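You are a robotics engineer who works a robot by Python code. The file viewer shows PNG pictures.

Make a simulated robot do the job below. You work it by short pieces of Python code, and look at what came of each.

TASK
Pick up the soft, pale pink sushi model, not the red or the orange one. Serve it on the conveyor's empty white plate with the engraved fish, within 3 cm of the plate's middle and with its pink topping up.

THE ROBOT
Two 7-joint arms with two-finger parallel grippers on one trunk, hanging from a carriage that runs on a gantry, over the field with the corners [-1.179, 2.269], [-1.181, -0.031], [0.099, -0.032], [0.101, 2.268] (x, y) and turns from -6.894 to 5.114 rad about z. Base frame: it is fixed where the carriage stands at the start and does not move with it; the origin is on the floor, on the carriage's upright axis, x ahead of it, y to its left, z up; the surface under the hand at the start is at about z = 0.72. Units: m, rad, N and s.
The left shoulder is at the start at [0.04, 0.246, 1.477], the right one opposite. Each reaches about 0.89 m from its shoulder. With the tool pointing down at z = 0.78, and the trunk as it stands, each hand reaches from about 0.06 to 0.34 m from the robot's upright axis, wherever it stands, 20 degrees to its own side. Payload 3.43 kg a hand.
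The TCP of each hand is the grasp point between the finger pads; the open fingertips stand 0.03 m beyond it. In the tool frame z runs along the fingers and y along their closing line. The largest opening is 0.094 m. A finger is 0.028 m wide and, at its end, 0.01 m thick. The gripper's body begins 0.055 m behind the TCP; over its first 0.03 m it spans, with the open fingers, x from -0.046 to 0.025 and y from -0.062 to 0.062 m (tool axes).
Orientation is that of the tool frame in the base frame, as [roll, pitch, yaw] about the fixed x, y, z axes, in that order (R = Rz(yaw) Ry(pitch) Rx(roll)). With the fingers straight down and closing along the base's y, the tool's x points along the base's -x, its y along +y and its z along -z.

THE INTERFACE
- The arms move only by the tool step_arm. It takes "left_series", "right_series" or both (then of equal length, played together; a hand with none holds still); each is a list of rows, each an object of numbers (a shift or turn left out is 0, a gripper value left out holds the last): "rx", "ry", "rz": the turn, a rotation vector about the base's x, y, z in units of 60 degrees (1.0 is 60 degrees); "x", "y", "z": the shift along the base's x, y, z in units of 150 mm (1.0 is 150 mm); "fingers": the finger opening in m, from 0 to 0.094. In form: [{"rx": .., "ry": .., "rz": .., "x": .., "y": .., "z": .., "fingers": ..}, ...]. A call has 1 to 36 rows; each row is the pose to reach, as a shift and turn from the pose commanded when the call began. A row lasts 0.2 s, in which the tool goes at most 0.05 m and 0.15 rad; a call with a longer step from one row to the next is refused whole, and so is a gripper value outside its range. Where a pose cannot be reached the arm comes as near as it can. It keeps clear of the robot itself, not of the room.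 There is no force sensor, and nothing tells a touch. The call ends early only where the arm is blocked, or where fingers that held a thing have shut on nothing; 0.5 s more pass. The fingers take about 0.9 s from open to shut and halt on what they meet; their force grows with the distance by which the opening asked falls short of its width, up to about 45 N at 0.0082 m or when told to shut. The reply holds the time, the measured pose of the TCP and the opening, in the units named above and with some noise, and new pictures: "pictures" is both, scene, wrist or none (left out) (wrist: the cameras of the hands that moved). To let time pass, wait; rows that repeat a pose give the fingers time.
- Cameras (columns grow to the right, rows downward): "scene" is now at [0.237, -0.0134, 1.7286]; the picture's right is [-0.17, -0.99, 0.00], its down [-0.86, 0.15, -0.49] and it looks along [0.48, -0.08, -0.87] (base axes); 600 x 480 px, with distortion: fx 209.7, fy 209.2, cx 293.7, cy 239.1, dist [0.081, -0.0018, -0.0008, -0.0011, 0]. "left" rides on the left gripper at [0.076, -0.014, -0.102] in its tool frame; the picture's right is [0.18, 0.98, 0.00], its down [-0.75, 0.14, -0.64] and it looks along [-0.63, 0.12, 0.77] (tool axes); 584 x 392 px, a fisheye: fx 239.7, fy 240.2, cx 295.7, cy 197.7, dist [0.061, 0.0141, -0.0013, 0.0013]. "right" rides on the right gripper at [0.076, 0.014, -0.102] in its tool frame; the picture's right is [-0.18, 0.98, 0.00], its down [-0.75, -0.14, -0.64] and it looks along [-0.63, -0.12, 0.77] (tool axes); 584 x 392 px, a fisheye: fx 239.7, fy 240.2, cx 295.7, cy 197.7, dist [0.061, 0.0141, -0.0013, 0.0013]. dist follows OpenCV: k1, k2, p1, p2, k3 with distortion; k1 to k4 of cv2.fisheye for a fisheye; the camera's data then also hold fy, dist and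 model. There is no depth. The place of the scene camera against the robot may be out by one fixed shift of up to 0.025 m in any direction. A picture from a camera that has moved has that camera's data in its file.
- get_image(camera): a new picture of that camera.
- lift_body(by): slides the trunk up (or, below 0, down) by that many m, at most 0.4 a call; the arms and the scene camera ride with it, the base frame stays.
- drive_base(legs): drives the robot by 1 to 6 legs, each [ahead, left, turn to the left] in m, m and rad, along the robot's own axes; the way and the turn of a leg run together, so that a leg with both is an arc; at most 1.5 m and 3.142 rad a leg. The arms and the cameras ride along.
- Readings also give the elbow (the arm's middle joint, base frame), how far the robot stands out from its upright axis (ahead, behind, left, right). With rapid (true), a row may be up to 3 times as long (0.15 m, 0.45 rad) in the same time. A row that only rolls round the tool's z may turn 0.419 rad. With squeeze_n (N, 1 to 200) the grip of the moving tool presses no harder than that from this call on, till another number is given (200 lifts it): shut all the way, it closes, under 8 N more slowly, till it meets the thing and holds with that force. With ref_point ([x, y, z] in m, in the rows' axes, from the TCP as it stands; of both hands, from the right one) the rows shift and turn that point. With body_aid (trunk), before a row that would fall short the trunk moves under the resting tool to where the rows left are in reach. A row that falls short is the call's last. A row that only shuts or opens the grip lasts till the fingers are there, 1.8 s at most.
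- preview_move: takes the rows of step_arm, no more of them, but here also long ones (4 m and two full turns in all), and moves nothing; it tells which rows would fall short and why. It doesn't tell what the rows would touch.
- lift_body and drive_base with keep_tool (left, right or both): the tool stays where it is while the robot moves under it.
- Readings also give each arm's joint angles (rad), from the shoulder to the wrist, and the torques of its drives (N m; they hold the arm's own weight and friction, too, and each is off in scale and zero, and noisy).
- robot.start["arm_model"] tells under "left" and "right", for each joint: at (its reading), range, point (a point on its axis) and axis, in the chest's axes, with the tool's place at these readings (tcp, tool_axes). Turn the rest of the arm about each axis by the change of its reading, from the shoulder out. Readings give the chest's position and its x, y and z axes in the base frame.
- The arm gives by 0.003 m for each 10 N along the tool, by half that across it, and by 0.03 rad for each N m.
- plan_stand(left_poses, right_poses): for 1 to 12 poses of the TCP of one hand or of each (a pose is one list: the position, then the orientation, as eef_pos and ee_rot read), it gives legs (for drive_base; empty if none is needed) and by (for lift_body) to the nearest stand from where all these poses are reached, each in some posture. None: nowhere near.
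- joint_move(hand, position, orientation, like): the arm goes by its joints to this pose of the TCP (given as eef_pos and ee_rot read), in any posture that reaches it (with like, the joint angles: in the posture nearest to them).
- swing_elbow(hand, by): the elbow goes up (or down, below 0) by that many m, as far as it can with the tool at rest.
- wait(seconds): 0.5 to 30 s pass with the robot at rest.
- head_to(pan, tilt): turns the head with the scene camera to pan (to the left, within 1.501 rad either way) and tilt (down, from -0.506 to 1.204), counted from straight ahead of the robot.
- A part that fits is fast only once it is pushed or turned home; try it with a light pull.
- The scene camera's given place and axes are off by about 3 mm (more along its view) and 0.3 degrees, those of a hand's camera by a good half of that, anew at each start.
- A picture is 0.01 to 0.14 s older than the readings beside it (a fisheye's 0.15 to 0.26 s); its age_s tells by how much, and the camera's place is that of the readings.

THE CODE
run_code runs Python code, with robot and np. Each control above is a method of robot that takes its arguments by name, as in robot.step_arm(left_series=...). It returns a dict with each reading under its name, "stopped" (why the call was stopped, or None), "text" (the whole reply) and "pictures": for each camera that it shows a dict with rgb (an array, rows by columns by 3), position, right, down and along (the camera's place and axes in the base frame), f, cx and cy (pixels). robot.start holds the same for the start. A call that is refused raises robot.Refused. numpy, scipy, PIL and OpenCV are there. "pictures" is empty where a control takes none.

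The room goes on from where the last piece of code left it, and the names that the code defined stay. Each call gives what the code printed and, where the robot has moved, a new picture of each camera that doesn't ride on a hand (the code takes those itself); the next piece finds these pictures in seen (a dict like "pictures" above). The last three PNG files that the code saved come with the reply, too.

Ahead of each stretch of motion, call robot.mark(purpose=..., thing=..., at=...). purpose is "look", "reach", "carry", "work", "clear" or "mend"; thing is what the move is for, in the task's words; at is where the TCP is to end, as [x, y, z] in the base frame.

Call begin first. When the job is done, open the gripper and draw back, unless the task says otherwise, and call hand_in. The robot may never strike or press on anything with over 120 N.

Request:
begin()

```text
The code runs in /workdir/runs/start0.
time: 0.0
left_eef_pos: [0.3851, -0.074, 1.0157]
left_ee_rot: [3.141, 0.0, -3.141]
left_width: 0.0939
left_joint angles: [0.188, -0.154, -0.761, 1.553, 0.089, -1.798, 0.688]
left_joint torques: [10.5, -12.09, 0.24, 8.95, -0.07, -0.23, -0.06]
left_elbow: [0.1236, 0.1711, 1.1542]
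right_eef_pos: [0.2742, -0.3729, 0.9872]
right_ee_rot: [3.141, -0.001, 3.14]
right_width: 0.0943
right_joint angles: [-0.38, 0.11, 0.14, 2.075, 0.841, -1.778, -0.922]
right_joint torques: [2.9, 3.36, 1.8, 9.26, -0.1, -0.01, -0.05]
right_elbow: [-0.0581, -0.2881, 1.1535]
trunk travel left (down, up): [-0.63, 0.151]
robot x, y, heading: [0.0003, -0.0025, -0.002]
stands out: [0.439, 0.117, 0.312, 0.435]
chest position: [0.0003, -0.0004, 1.4777]
chest axes: [[1.0, 0.0, 0.0], [0.0, 1.0, 0.0], [0.0, 0.0, 1.0]]
head pan, tilt: [-0.173, 1.059]
at 0 s; pictures: scene
```

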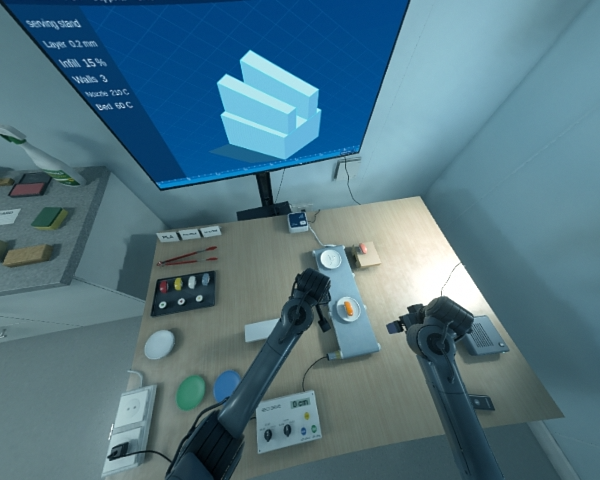

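```python
from PIL import Image
import cv2
def save(p,name,crop=None,s=1):
    a=p['rgb']
    if crop: a=a[crop[1]:crop[3],crop[0]:crop[2]]
    im=Image.fromarray(a.astype(np.uint8))
    im=im.resize((int(im.width*s),int(im.height*s)),Image.BICUBIC); im.save(name)
print(robot.start.keys())
S=robot.get_image(camera='scene'); L=robot.get_image(camera='left'); Rr=robot.get_image(camera='right')
print(S['text']); 
S=S['pictures']['scene'];L=L['pictures']['left'];Rr=Rr['pictures']['right']
for p in (S,L,Rr): print({k:v for k,v in p.items() if k!='rgb'})
save(S,'s.png',(230,190,470,400),4);save(L,'l.png',None,2);save(Rr,'r.png',None,2)
print(robot.start['arm_model'])
```

```text
dict_keys(['stopped', 'text', 'time', 'left_eef_pos', 'left_ee_rot', 'left_width', 'left_joint angles', 'left_joint torques', 'left_elbow', 'right_eef_pos', 'right_ee_rot', 'right_width', 'right_joint angles', 'right_joint torques', 'right_elbow', 'trunk travel left (down, up)', 'robot x, y, heading', 'stands out', 'chest position', 'chest axes', 'head pan, tilt', 'pictures', 'arm_model'])
taken
{'position': array([ 0.237 , -0.0134,  1.7286]), 'right': array([-0.1712, -0.9852,  0.    ]), 'down': array([-0.8591,  0.1493, -0.4896]), 'along': array([ 0.4824, -0.0838, -0.872 ]), 'f': 209.7, 'cx': 293.7, 'cy': 239.1, 'fy': 209.2, 'dist': array([ 0.081 , -0.0018, -0.0008, -0.0011,  0.    ]), 'model': 'radial', 'age_s': 0.03}
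{'position': array([ 0.3096, -0.0893,  1.1202]), 'right': array([-1.835e-01,  9.830e-01, -4.000e-04]), 'down': array([0.7527, 0.1407, 0.6431]), 'along': array([ 0.6322,  0.1177, -0.7658]), 'f': 239.7, 'cx': 295.7, 'cy': 197.7, 'fy': 240.2, 'dist': array([ 0.061 ,  0.0141, -0.0013,  0.0013]), 'model': 'fisheye', 'age_s': 0.17}
{'position': array([ 0.1976, -0.3585,  1.09  ]), 'right': array([1.837e-01, 9.830e-01, 6.000e-04]), 'down': array([ 0.7529, -0.1411,  0.6429]), 'along': array([ 0.632 , -0.1176, -0.766 ]), 'f': 239.7, 'cx': 295.7, 'cy': 197.7, 'fy': 240.2, 'dist': array([ 0.061 ,  0.0141, -0.0013,  0.0013]), 'model': 'fisheye', 'age_s': 0.189}
{'left': {'at': [0.1885, -0.15446, -0.76184, 1.55404, 0.08901, -1.79717, 0.68714], 'range': [[-1.15192, 2.96706], [-0.40143, 2.56563], [-2.56563, 2.56563], [0.03491, 2.51327], [-1.46608, 1.46608], [-2.00713, 2.00713], [-3.00197, 3.00197]], 'point': [[0.04, 0.1732, 0.0], [0.04, 0.2462, 0.0], [0.0588, 0.2305, -0.0986], [0.1243, 0.1727, -0.3213], [0.3262, -0.0254, -0.2885], [0.385, -0.0738, -0.2709], [0.385, -0.0738, -0.3259]], 'axis': [[0.0, -1.0, 0.0], [0.9823, 0.0, 0.1873], [-0.1851, 0.1538, 0.9706], [-0.6988, -0.715, -0.02], [-0.1736, 0.1424, 0.9745], [-0.6343, -0.7731, 0.0], [0.0, 0.0, 1.0]], 'slides': [False, False, False, False, False, False, False], 'tcp': [0.385, -0.0738, -0.4609], 'tool_axes': [[-1.0, 0.0, 0.0], [0.0, 1.0, 0.0], [0.0, 0.0, -1.0]]}, 'right': {'at': [-0.37961, 0.11013, 0.14032, 2.07485, 0.84125, -1.77814, -0.92171], 'range': [[-1.15192, 2.96706], [-0.40143, 2.56563], [-2.56563, 2.56563], [0.03491, 2.51327], [-1.46608, 1.46608], [-2.00713, 2.00713], [-3.00197, 3.00197]], 'point': [[0.04, -0.1732, 0.0], [0.04, -0.2462, 0.0], [0.0026, -0.2574, -0.0938], [-0.0559, -0.2878, -0.3238], [0.2277, -0.3123, -0.3156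], [0.274, -0.3732, -0.2995], [0.274, -0.3732, -0.3545]], 'axis': [[0.0, -1.0, 0.0], [-0.9288, 0.0, 0.3706], [-0.3683, -0.1099, -0.9232], [-0.0896, -0.9842, 0.153], [0.1244, -0.1634, -0.9787], [-0.7964, -0.6048, -0.0002], [-0.0002, 0.0006, -1.0]], 'slides': [False, False, False, False, False, False, False], 'tcp': [0.274, -0.3731, -0.4895], 'tool_axes': [[-1.0, -0.0004, 0.0002], [-0.0004, 1.0, 0.0006], [-0.0002, 0.0006, -1.0]]}}
at 0 s; pictures: s.png, l.png, r.png
```

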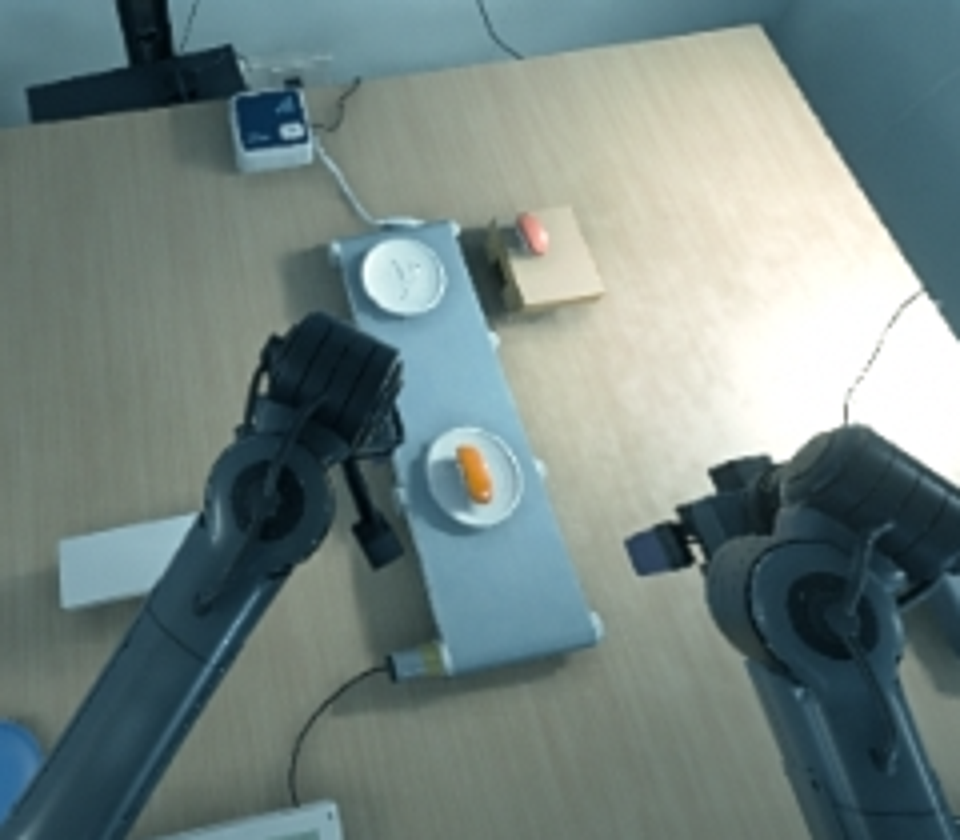

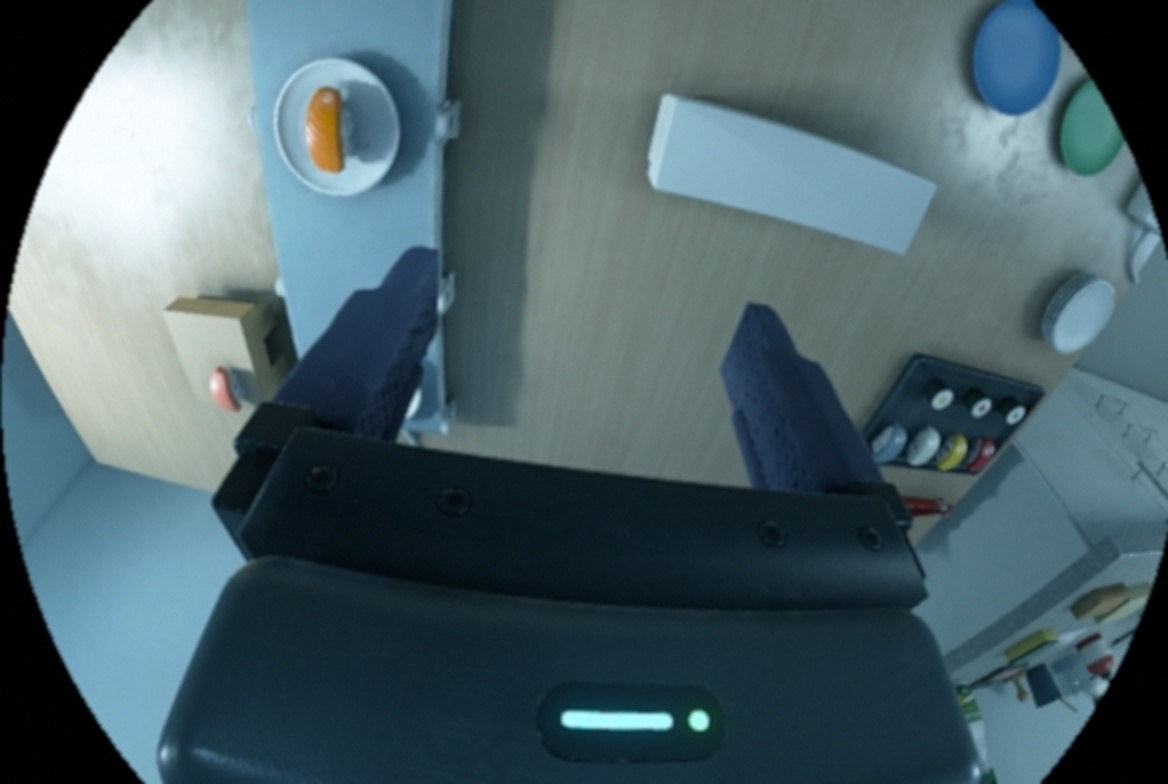

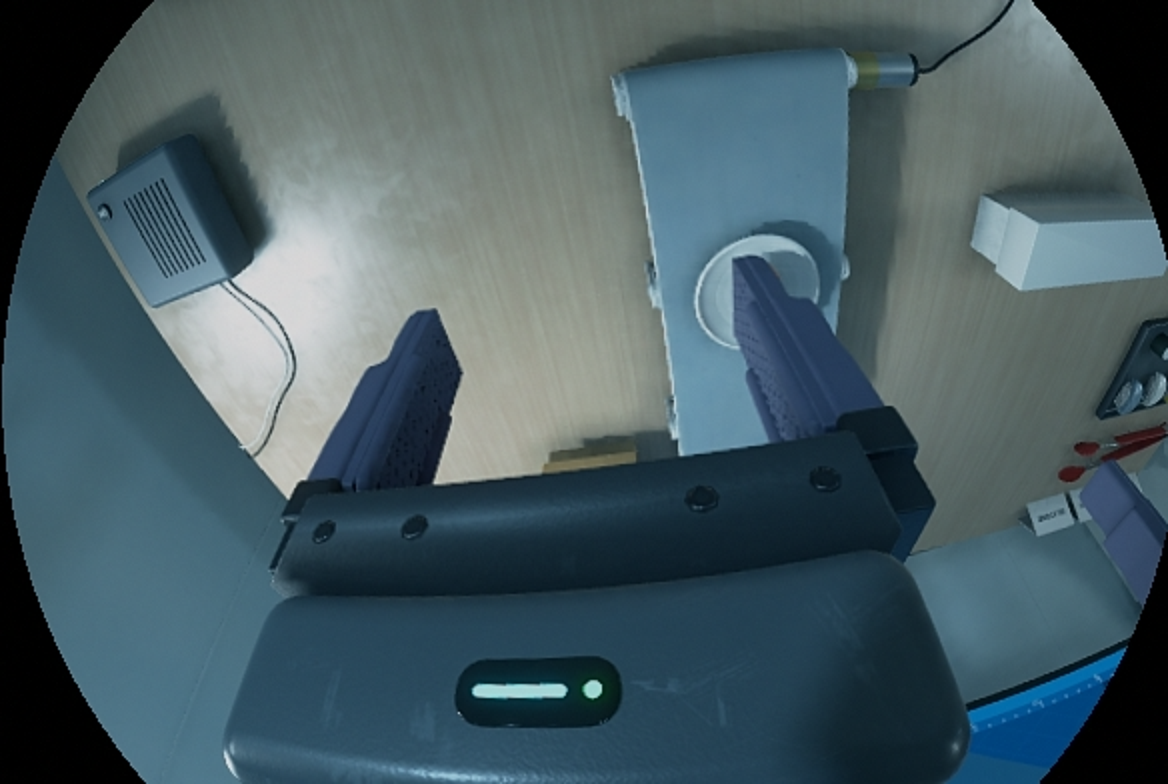

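```python
def ray(p,uv):
    K=np.array([[p['f'],0,p['cx']],[0,p['fy'],p['cy']],[0,0,1.]])
    pts=np.array(uv,float).reshape(-1,1,2)
    if p['model']=='fisheye': n=cv2.fisheye.undistortPoints(pts,K,np.array(p['dist'],float))
    else: n=cv2.undistortPoints(pts,K,np.array(p['dist'],float))
    n=n.reshape(-1,2)
    d=n[:,:1]*p['right']+n[:,1:]*p['down']+p['along']
    d/=np.linalg.norm(d,axis=1)[:,None]
    return d[0] if len(d)==1 else d
def onz(p,uv,z):
    d=ray(p,uv); return p['position']+d*((z-p['position'][2])/d[...,2])[...,None]
def tri(*obs):
    A=np.zeros((3,3));b=np.zeros(3)
    for p,uv in obs:
        d=ray(p,uv);M=np.eye(3)-np.outer(d,d);A+=M;b+=M@p['position']
    X=np.linalg.solve(A,b)
    return X,[round(float(np.linalg.norm(np.cross(X-p['position'],ray(p,uv)))),4) for p,uv in obs]
def proj(p,X):
    X=np.array(X,float).reshape(-1,3)-p['position']
    c=np.stack([X@p['right'],X@p['down'],X@p['along']],1)
    K=np.array([[p['f'],0,p['cx']],[0,p['fy'],p['cy']],[0,0,1.]])
    if p['model']=='fisheye': u,_=cv2.fisheye.projectPoints(c.reshape(-1,1,3),np.zeros(3),np.zeros(3),K,np.array(p['dist'],float))
    else: u,_=cv2.projectPoints(c.reshape(-1,1,3),np.zeros(3),np.zeros(3),K,np.array(p['dist'],float))
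    return u.reshape(-1,2)
np.set_printoptions(precision=4,suppress=True)
def avg(cam,n=8):
    ps=[robot.get_image(camera=cam) for i in range(n)]
    p=dict(ps[-1]['pictures'][cam]); p['rgb']=np.mean([q['pictures'][cam]['rgb'] for q in ps],0); print(ps[-1].get('time'))
    return p
S2=avg('scene');L2=avg('left')
print(np.abs(S2['rgb']-S['rgb']).mean())
print('sushi',tri((S,(230+533/4,190+233/4)),(L,(223/2,388/2))))
print('orange',tri((S,(230+475/4,190+475/4)),(L,(323/2,130/2))))
print('stand c1',tri((S,(230+604/4,190+291/4)),(L,(166/2,310/2))))
print('stand c2',tri((S,(230+524/4,190+305/4)),(L,(240/2,318/2))))
save(S2,'s.png',(305,230,395,285),12);save(L2,'l.png',(70,130,170,220),10);save(S2,'t.png',(140,220,240,330),9)
```

```text
None
None
0.6621798321759259
sushi (array([ 0.6538, -0.4381,  0.7772]), [0.0041, 0.0041])
orange (array([ 0.387 , -0.2881,  0.7487]), [0.0025, 0.0025])
stand c1 (array([ 0.574 , -0.5071,  0.7538]), [0.0053, 0.0053])
stand c2 (array([ 0.5704, -0.4027,  0.7575]), [0.0052, 0.0052])
at 0 s; pictures: s.png, l.png, t.png
```

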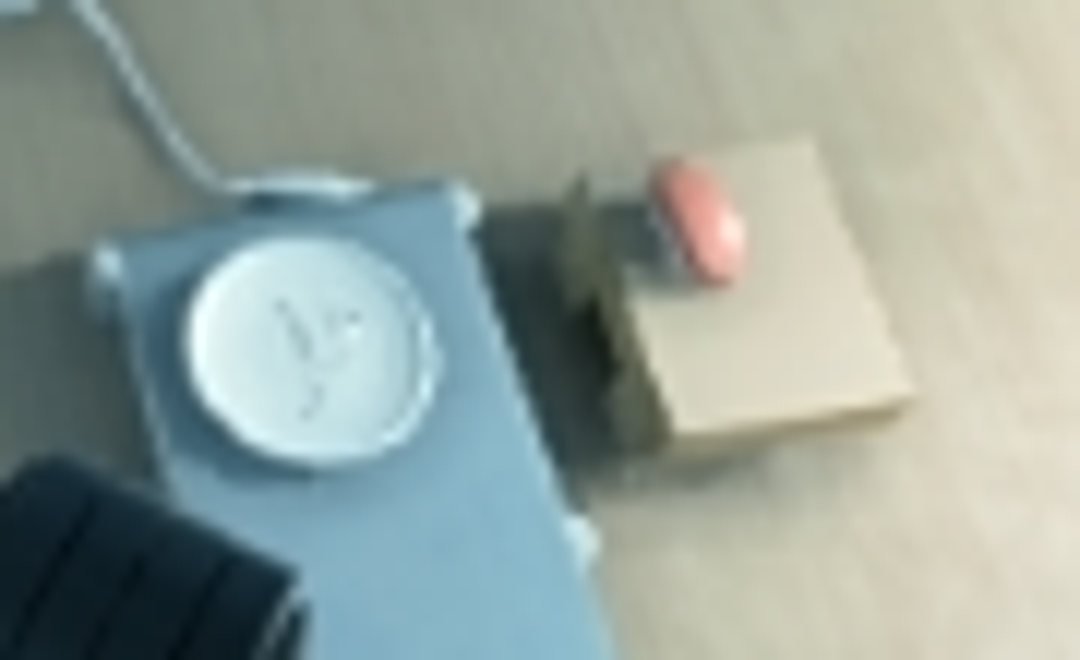

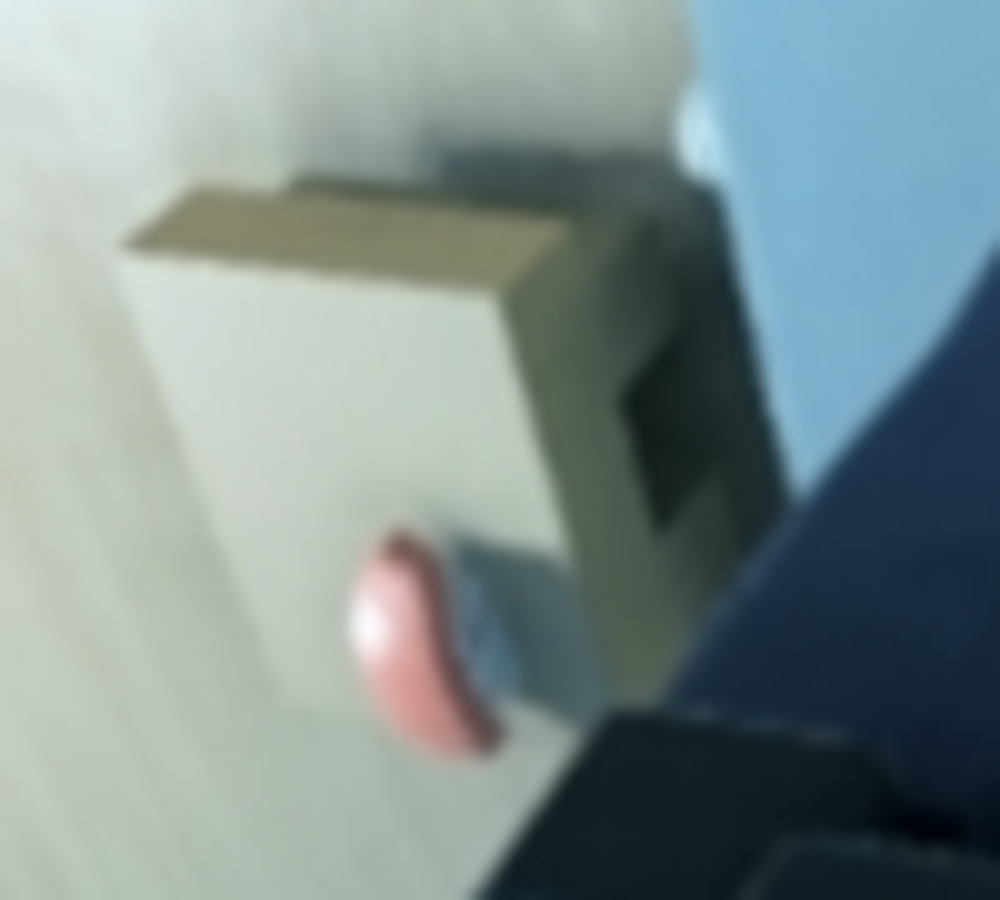

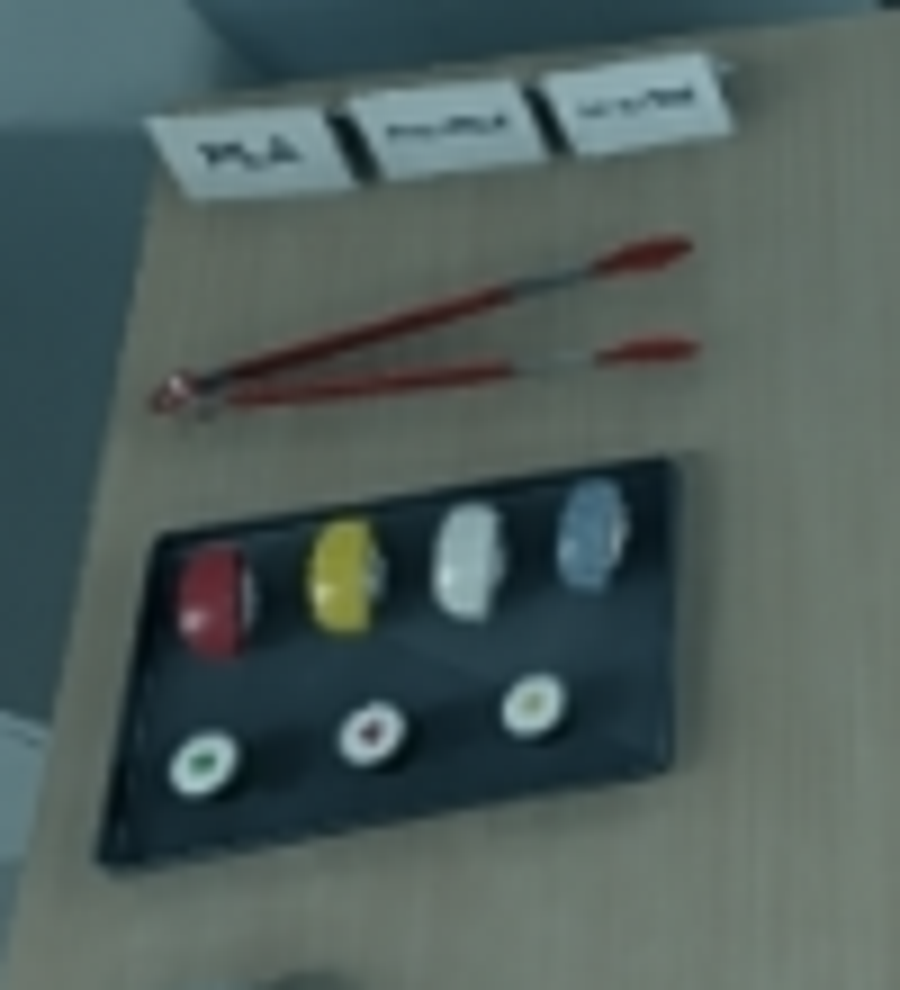

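```python
from scipy.optimize import least_squares
R2=avg('right')
s4=lambda u,v:(230+(u+.5)/4-.5,190+(v+.5)/4-.5)
s9=lambda u,v:(140+(u+.5)/9-.5,220+(v+.5)/9-.5)
s12=lambda u,v:(305+(u+.5)/12-.5,230+(v+.5)/12-.5)
h2=lambda u,v:((u+.5)/2-.5,(v+.5)/2-.5)
l10=lambda u,v:(70+(u+.5)/10-.5,130+(v+.5)/10-.5)
F={'box1':{'S':s4(62,608),'L':h2(937,185)},'box2':{'S':s4(60,540),'L':h2(905,253)},
'box3':{'L':h2(657,188),'R':h2(1022,290)},'box4':{'L':h2(674,96),'R':h2(1036,222)},
'clipL':{'S':s4(400,492),'L':h2(442,120),'R':h2(847,266)},
'clipR':{'S':s4(540,467),'R':h2(650,270)},
'motor':{'S':s4(390,668),'R':h2(918,70)},
'm1':{'S':s9(534,705),'L':h2(942,398)},'m2':{'S':s9(372,735),'L':h2(980,405)},'m3':{'S':s9(204,763),'L':h2(1015,412)},
'c1':{'S':s12(915,392),'L':l10(120,246)},'c2':{'S':s12(672,436),'L':l10(500,293)},
'oplate':{'S':s4(475,476),'L':h2(337,126),'R':h2(757,293)},
'sushi_near':{'S':s12(722,284),'L':l10(400,535)},'sushi_far':{'S':s12(672,160),'L':l10(490,752)},
}
cams={'S':S2,'L':L2,'R':R2}
def shifted(p,d): q=dict(p); q['position']=p['position']+d; return q
def res(d,pr=False):
    c=dict(cams);c['S']=shifted(S2,d);r=[]
    for k,o in F.items():
        X,e=tri(*[(c[n],uv) for n,uv in o.items()])
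        if pr: print(k,X,e)
        for n,uv in o.items(): r+=list(proj(c[n],X)[0]-uv)
    return np.r_[r,d/0.015]
o=least_squares(res,np.zeros(3),loss='soft_l1',diff_step=None,x_scale=0.01);dS=o.x;print(dS);res(dS,True)
Sc=shifted(S2,dS)
for z in (0.76,0.77,0.78,0.79): print(z,onz(Sc,[s12(312,350),s12(185,345),s12(440,355),s12(300,235),s12(325,465)],z))
```

```text
None
[ 0.001   0.0087 -0.0365]
box1 [0.3254 0.1627 0.8134] [0.0007, 0.0007]
box2 [0.3819 0.1615 0.816 ] [0.0006, 0.0006]
box3 [ 0.3898 -0.0308  0.7989] [0.0012, 0.0012]
box4 [ 0.3292 -0.0348  0.7969] [0.002, 0.002]
clipL [ 0.3747 -0.1849  0.7602] [0.0028, 0.0027, 0.0003]
clipR [ 0.3786 -0.345   0.7239] [0.0049, 0.0049]
motor [ 0.2264 -0.1329  0.7525] [0.0011, 0.0011]
m1 [0.534  0.3575 0.7641] [0.0006, 0.0006]
m2 [0.5347 0.431  0.7608] [0.0007, 0.0007]
m3 [0.5344 0.5031 0.7619] [0.0021, 0.0021]
c1 [ 0.5471 -0.4619  0.7942] [0.0002, 0.0002]
c2 [ 0.5428 -0.3639  0.8002] [0.0001, 0.0001]
oplate [ 0.3799 -0.2635  0.7725] [0.0032, 0.0006, 0.0026]
sushi_near [ 0.5977 -0.4003  0.8068] [0.0004, 0.0004]
sushi_far [ 0.654  -0.3988  0.8062] [0.0014, 0.0014]
0.76 [[ 0.6158 -0.2509  0.76  ]
 [ 0.6266 -0.2012  0.76  ]
 [ 0.6051 -0.3008  0.76  ]
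 [ 0.6669 -0.2594  0.76  ]
 [ 0.5672 -0.2432  0.76  ]]
0.77 [[ 0.6118 -0.2483  0.77  ]
 [ 0.6224 -0.1991  0.77  ]
 [ 0.6011 -0.2976  0.77  ]
 [ 0.6623 -0.2567  0.77  ]
 [ 0.5637 -0.2407  0.77  ]]
0.78 [[ 0.6077 -0.2457  0.78  ]
 [ 0.6183 -0.197   0.78  ]
 [ 0.5972 -0.2945  0.78  ]
 [ 0.6577 -0.2539  0.78  ]
 [ 0.5601 -0.2381  0.78  ]]
0.79 [[ 0.6037 -0.243   0.79  ]
 [ 0.6141 -0.1949  0.79  ]
 [ 0.5933 -0.2913  0.79  ]
 [ 0.6531 -0.2512  0.79  ]
 [ 0.5566 -0.2356  0.79  ]]
at 0 s; pictures: none, as the robot has not moved
```

```python
D=[np.pi,0,np.pi]
P=[[0.63,-0.41,0.93]+D,[0.635,-0.41,0.81]+D,[0.615,-0.25,0.88]+D,[0.615,-0.25,0.79]+D]
r=robot.plan_stand(right_poses=P);print(r['text'])
r=robot.preview_move(right_series=[{'x':(0.62-0.2742)/.15,'y':(-0.41+0.3729)/.15,'z':(0.93-0.9872)/.15}]);print(r['text'])
save(S2,'s.png',None,2)
```

```text
legs: [[0.0759, -0.0323, 0.0]]
by: -0.3
every row is in reach
at 0 s; pictures: scene, s.png
```

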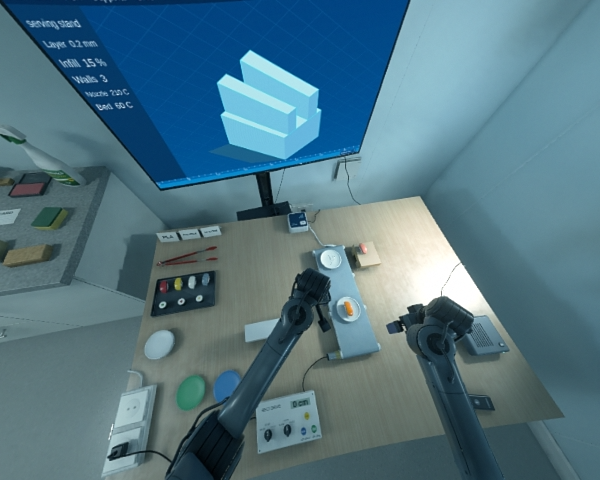

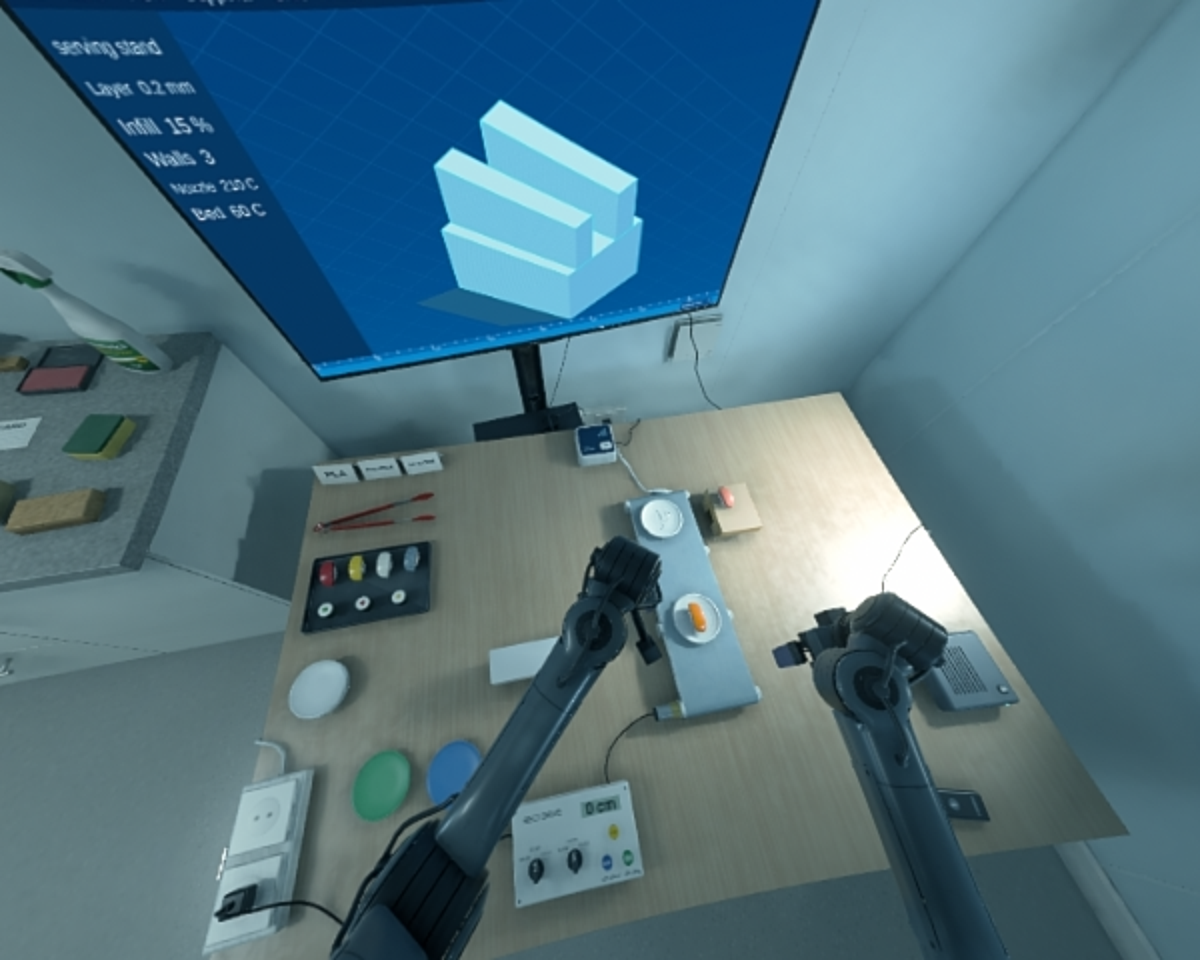

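```python
from scipy.spatial.transform import Rotation as Rot
AM=robot.start['arm_model']
def fk(h,q):
    m=AM[h];R=np.eye(3);t=np.zeros(3);pts=[]
    for i in range(7):
        p=np.array(m['point'][i]);a=np.array(m['axis'][i]);a/=np.linalg.norm(a)
        pts.append(R@p+t)
        Ri=Rot.from_rotvec(a*(q[i]-m['at'][i])).as_matrix()
        t=R@(p-Ri@p)+t;R=R@Ri
    return R@np.array(m['tcp'])+t,R@np.array(m['tool_axes']).T,np.array(pts)
Rd=Rot.from_euler('xyz',D).as_matrix()
def ik(h,p,Rt,chest,q0):
    rg=np.array(AM[h]['range']);q0=np.array(q0)
    def f(q):
        a,b,_=fk(h,q);return np.r_[(a+chest-p)*100,Rot.from_matrix(b@Rt.T).as_rotvec()*30,(q-q0)*0.1]
    o=least_squares(f,q0,bounds=(rg[:,0]+.02,rg[:,1]-.02));a,b,pts=fk(h,o.x)
    return o.x.round(2),round(np.linalg.norm(a+chest-p),4),(pts[3]+chest).round(3)
for dx,dz in ((0,-.2),(0,-.25),(0,-.3),(.08,-.15),(.08,-.2),(.08,-.3)):
    ch=np.array([dx,0,1.4777+dz]);print(dx,dz)
    for p in ([0.64,-.42,.81],[.615,-.25,.79]): print('  R',ik('right',np.array(p),Rd,ch,AM['right']['at']))
    print('  L',ik('left',np.array([.385,-.074,1.0157]),Rd,ch,AM['left']['at']))
```

```text
0 -0.2
  R (array([ 0.84,  0.16,  0.21,  0.6 ,  0.35, -1.44, -0.61]), np.float64(0.0), array([ 0.308, -0.308,  1.077]))
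  R (array([ 0.64, -0.05, -0.03,  0.89,  0.6 , -1.53, -0.55]), np.float64(0.0), array([ 0.267, -0.227,  1.025]))
  L (array([ 0.26, -0.23, -0.72,  1.84, -0.  , -1.99,  0.75]), np.float64(0.0559), array([0.145, 0.148, 0.969]))
0 -0.25
  R (array([ 0.81,  0.17,  0.14,  0.78,  0.46, -1.6 , -0.68]), np.float64(0.0), array([ 0.302, -0.308,  1.02 ]))
  R (array([ 0.64, -0.  , -0.14,  1.04,  0.67, -1.7 , -0.56]), np.float64(0.0), array([ 0.266, -0.241,  0.973]))
  L (array([ 0.29, -0.26, -0.71,  1.88, -0.  , -1.99,  0.75]), np.float64(0.0764), array([0.154, 0.14 , 0.925]))
0 -0.3
  R (array([ 0.81,  0.2 ,  0.07,  0.9 ,  0.52, -1.75, -0.71]), np.float64(0.0), array([ 0.302, -0.316,  0.973]))
  R (array([ 0.65,  0.05, -0.22,  1.16,  0.68, -1.85, -0.52]), np.float64(0.0), array([ 0.27 , -0.258,  0.927]))
  L (array([ 0.33, -0.29, -0.7 ,  1.89, -0.  , -1.99,  0.75]), np.float64(0.0963), array([0.166, 0.129, 0.884]))
0.08 -0.15
  R (array([ 0.52,  0.11,  0.25,  0.98,  0.52, -1.51, -0.79]), np.float64(0.0), array([ 0.314, -0.291,  1.052]))
  R (array([ 0.37, -0.05, -0.06,  1.17,  0.72, -1.53, -0.64]), np.float64(0.0), array([ 0.271, -0.226,  1.024]))
  L (array([ 0.08, -0.1 , -0.88,  2.01,  0.  , -1.99,  0.88]), np.float64(0.0406), array([0.168, 0.189, 0.996]))
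0.08 -0.2
  R (array([ 0.5 ,  0.15,  0.16,  1.13,  0.61, -1.67, -0.82]), np.float64(0.0), array([ 0.308, -0.303,  1.   ]))
  R (array([ 0.37,  0.03, -0.18,  1.31,  0.77, -1.71, -0.6 ]), np.float64(0.0), array([ 0.27 , -0.251,  0.972]))
  L (array([ 0.09, -0.11, -0.87,  2.08,  0.  , -1.99,  0.88]), np.float64(0.0614), array([0.171, 0.185, 0.947]))
0.08 -0.3
  R (array([ 0.53,  0.28,  0.02,  1.35,  0.64, -1.96, -0.76]), np.float64(0.0), array([ 0.31 , -0.34 ,  0.912]))
  R (array([ 0.4 ,  0.14, -0.23,  1.57,  0.54, -1.99, -0.34]), np.float64(0.0), array([ 0.278, -0.285,  0.879]))
  L (array([ 0.14, -0.16, -0.87,  2.17,  0.  , -1.99,  0.88]), np.float64(0.1022), array([0.185, 0.168, 0.853]))
at 0 s; pictures: none, as the robot has not moved
```

```python
def pose(r,h='right'): return np.array(r[h+'_eef_pos']),Rot.from_euler('xyz',r[h+'_ee_rot'])
def rows_to(d,rv=(0,0,0),n=8,f0=None,f1=None):
    out=[]
    for i in range(1,n+1):
        t=i/n;s=t*t*(3-2*t)
        row=dict(zip('xyz',map(float,np.array(d)*s/.15)));row.update(zip(('rx','ry','rz'),map(float,np.array(rv)*s/(np.pi/3))))
        if f1 is not None: row['fingers']=float(f0+(f1-f0)*s)
        out.append(row)
    return out
robot.mark(purpose='reach',thing='pale pink sushi model',at=[0.63,-0.41,0.82])
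r=robot.drive_base(legs=[[0.09,0,0]]);print(r['text']);S3=r['pictures']['scene']
p,Rc=pose(r)
if not r['stopped']:
    r=robot.step_arm(right_series=rows_to(np.array([0.628,-0.41,0.99])-p,n=10),pictures='wrist');print(r['text'])
    W1=avg('right',5);save(W1,'w.png',None,2)
```

```text
time: 1.4
left_eef_pos: [0.4762, -0.0723, 1.0164]
left_ee_rot: [3.141, 0.0, -3.141]
left_width: 0.0939
left_joint angles: [0.188, -0.154, -0.761, 1.555, 0.089, -1.798, 0.688]
left_joint torques: [10.47, -12.2, 0.14, 8.8, -0.13, -0.18, -0.03]
left_elbow: [0.2141, 0.1734, 1.1535]
right_eef_pos: [0.3643, -0.3731, 0.9857]
right_ee_rot: [3.141, -0.001, 3.14]
right_width: 0.0943
right_joint angles: [-0.38, 0.11, 0.14, 2.075, 0.841, -1.778, -0.922]
right_joint torques: [3.03, 3.3, 1.64, 9.01, -0.07, -0.07, -0.01]
right_elbow: [0.0322, -0.2881, 1.1527]
trunk travel left (down, up): [-0.63, 0.151]
robot x, y, heading: [0.0876, -0.0016, 0.001]
stands out: [0.44, 0.116, 0.312, 0.435]
chest position: [0.0888, 0.0006, 1.4768]
chest axes: [[1.0, 0.0001, 0.0004], [-0.0001, 1.0, 0.0], [-0.0004, 0.0, 1.0]]
head pan, tilt: [-0.173, 1.059]
time: 3.7
left_eef_pos: [0.4759, -0.0723, 1.0161]
left_ee_rot: [3.141, 0.0, -3.141]
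left_width: 0.0939
left_joint angles: [0.188, -0.154, -0.763, 1.553, 0.089, -1.798, 0.688]
left_joint torques: [9.95, -12.75, 0.13, 8.82, -0.21, -0.23, -0.05]
left_elbow: [0.2147, 0.1732, 1.1525]
right_eef_pos: [0.6279, -0.4103, 0.9904]
right_ee_rot: [3.139, -0.003, 3.14]
right_width: 0.0943
right_joint angles: [0.424, 0.134, 0.161, 1.206, 0.62, -1.667, -0.817]
right_joint torques: [17.83, 3.81, 0.04, 9.66, -0.11, 0.09, -0.04]
right_elbow: [0.2969, -0.2949, 1.185]
right joints allow a turn about the tool's z of: [4.712, -4.014]
trunk travel left (down, up): [-0.63, 0.151]
robot x, y, heading: [0.088, -0.0016, 0.001]
stands out: [0.593, 0.094, 0.312, 0.472]
chest position: [0.0888, 0.0006, 1.4767]
chest axes: [[1.0, 0.0, -0.0001], [0.0, 1.0, 0.0], [0.0001, 0.0, 1.0]]
head pan, tilt: [-0.173, 1.059]
None
at 4 s; pictures: scene, w.png
```

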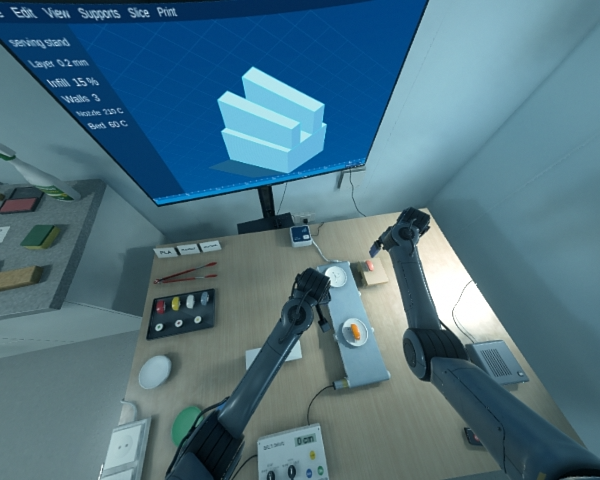

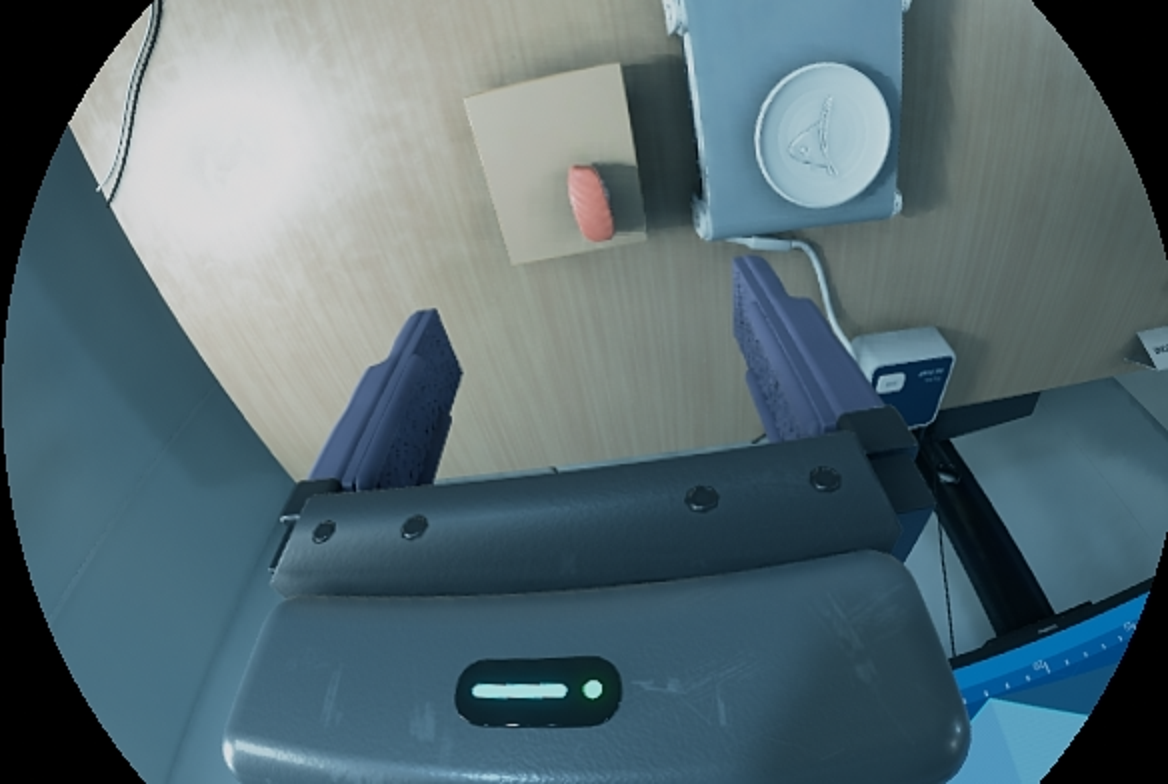

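```python
L3=avg('left',6)
print('c1',tri((W1,h2(464,99)),(L2,l10(120,246))))
print('c2',tri((W1,h2(620,63)),(L2,l10(500,293))))
print('near',tri((W1,h2(582,166)),(L2,l10(400,535))))
print('far',tri((W1,h2(601,241)),(L2,l10(490,752))))
save(W1,'w.png',(220,20,460,140),5);save(L3,'l.png',(40,60,260,220),5)
```

```text
None
c1 (array([ 0.5606, -0.4798,  0.7774]), [0.0016, 0.0016])
c2 (array([ 0.56  , -0.382 ,  0.7782]), [0.0013, 0.0013])
near (array([ 0.6162, -0.4164,  0.7893]), [0.0022, 0.0022])
far (array([ 0.6697, -0.4119,  0.792 ]), [0.0008, 0.0008])
at 4 s; pictures: w.png, l.png
```

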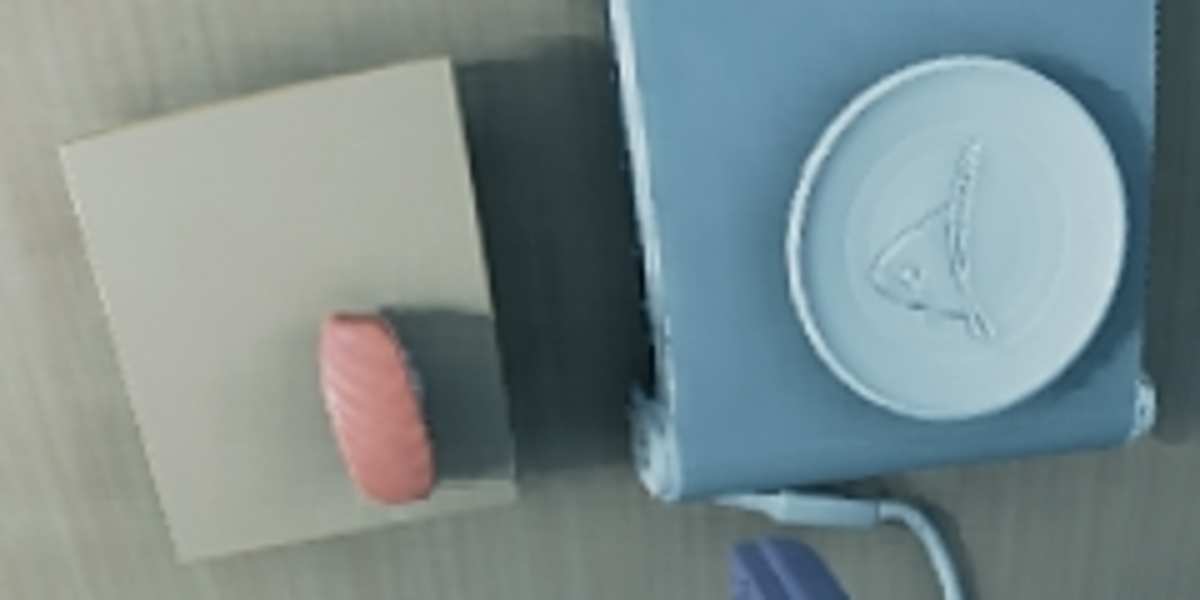

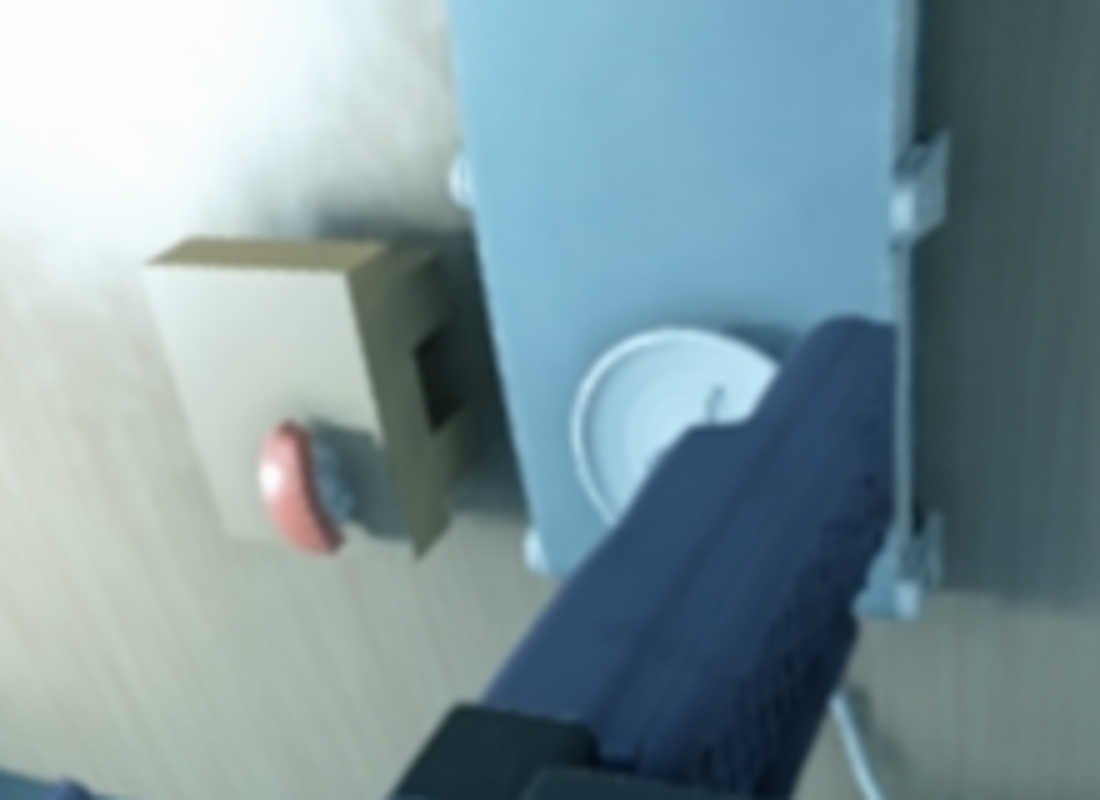

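```python
w5=lambda u,v:(220+(u+.5)/5-.5,20+(v+.5)/5-.5)
l5=lambda u,v:(40+(u+.5)/5-.5,60+(v+.5)/5-.5)
for a,b in (((58,148),(143,263)),((448,57),(347,273)),((517,497),(416,560)),((352,314),(290,421)),((402,503),(332,551))): print(tri((W1,w5(*a)),(L3,l5(*b))))
robot.mark(purpose='reach',thing='pale pink sushi model',at=[0.643,-0.414,0.812])
r=robot.lift_body(by=-0.12);print(r['text'])
W2=avg('right',6);L4=avg('left',6);save(W2,'w.png',None,2);save(W2,'w2.png',(190,20,510,200),4);save(L4,'l.png',(20,80,240,240),5)
```

```text
(array([ 0.5602, -0.4794,  0.78  ]), [0.0016, 0.0016])
(array([ 0.5597, -0.3822,  0.7793]), [0.0009, 0.0009])
(array([ 0.6773, -0.3817,  0.7809]), [0.0004, 0.0004])
(array([ 0.6159, -0.4165,  0.7895]), [0.0015, 0.0015])
(array([ 0.669 , -0.4124,  0.7927]), [0.0004, 0.0004])
time: 5.7
left_eef_pos: [0.4762, -0.0737, 0.8973]
left_ee_rot: [3.141, 0.0, -3.141]
left_width: 0.0939
left_joint angles: [0.188, -0.155, -0.759, 1.555, 0.08, -1.798, 0.693]
left_joint torques: [9.84, -12.56, 0.09, 8.53, -0.2, -0.09, -0.05]
left_elbow: [0.2153, 0.1708, 1.0347]
right_eef_pos: [0.6281, -0.4099, 0.8726]
right_ee_rot: [3.141, -0.001, 3.14]
right_width: 0.0943
right_joint angles: [0.429, 0.134, 0.15, 1.201, 0.661, -1.667, -0.852]
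right_joint torques: [17.65, 3.7, 0.59, 9.07, -0.14, 0.08, -0.11]
right_elbow: [0.2976, -0.297, 1.0659]
trunk travel left (down, up): [-0.51, 0.271]
robot x, y, heading: [0.088, -0.0016, 0.001]
stands out: [0.593, 0.094, 0.312, 0.472]
chest position: [0.09, -0.0007, 1.3562]
chest axes: [[1.0, 0.0, 0.0002], [0.0, 1.0, 0.0], [-0.0002, 0.0, 1.0]]
head pan, tilt: [-0.173, 1.059]
None
None
at 6 s; pictures: scene, w.png, w2.png, l.png
```

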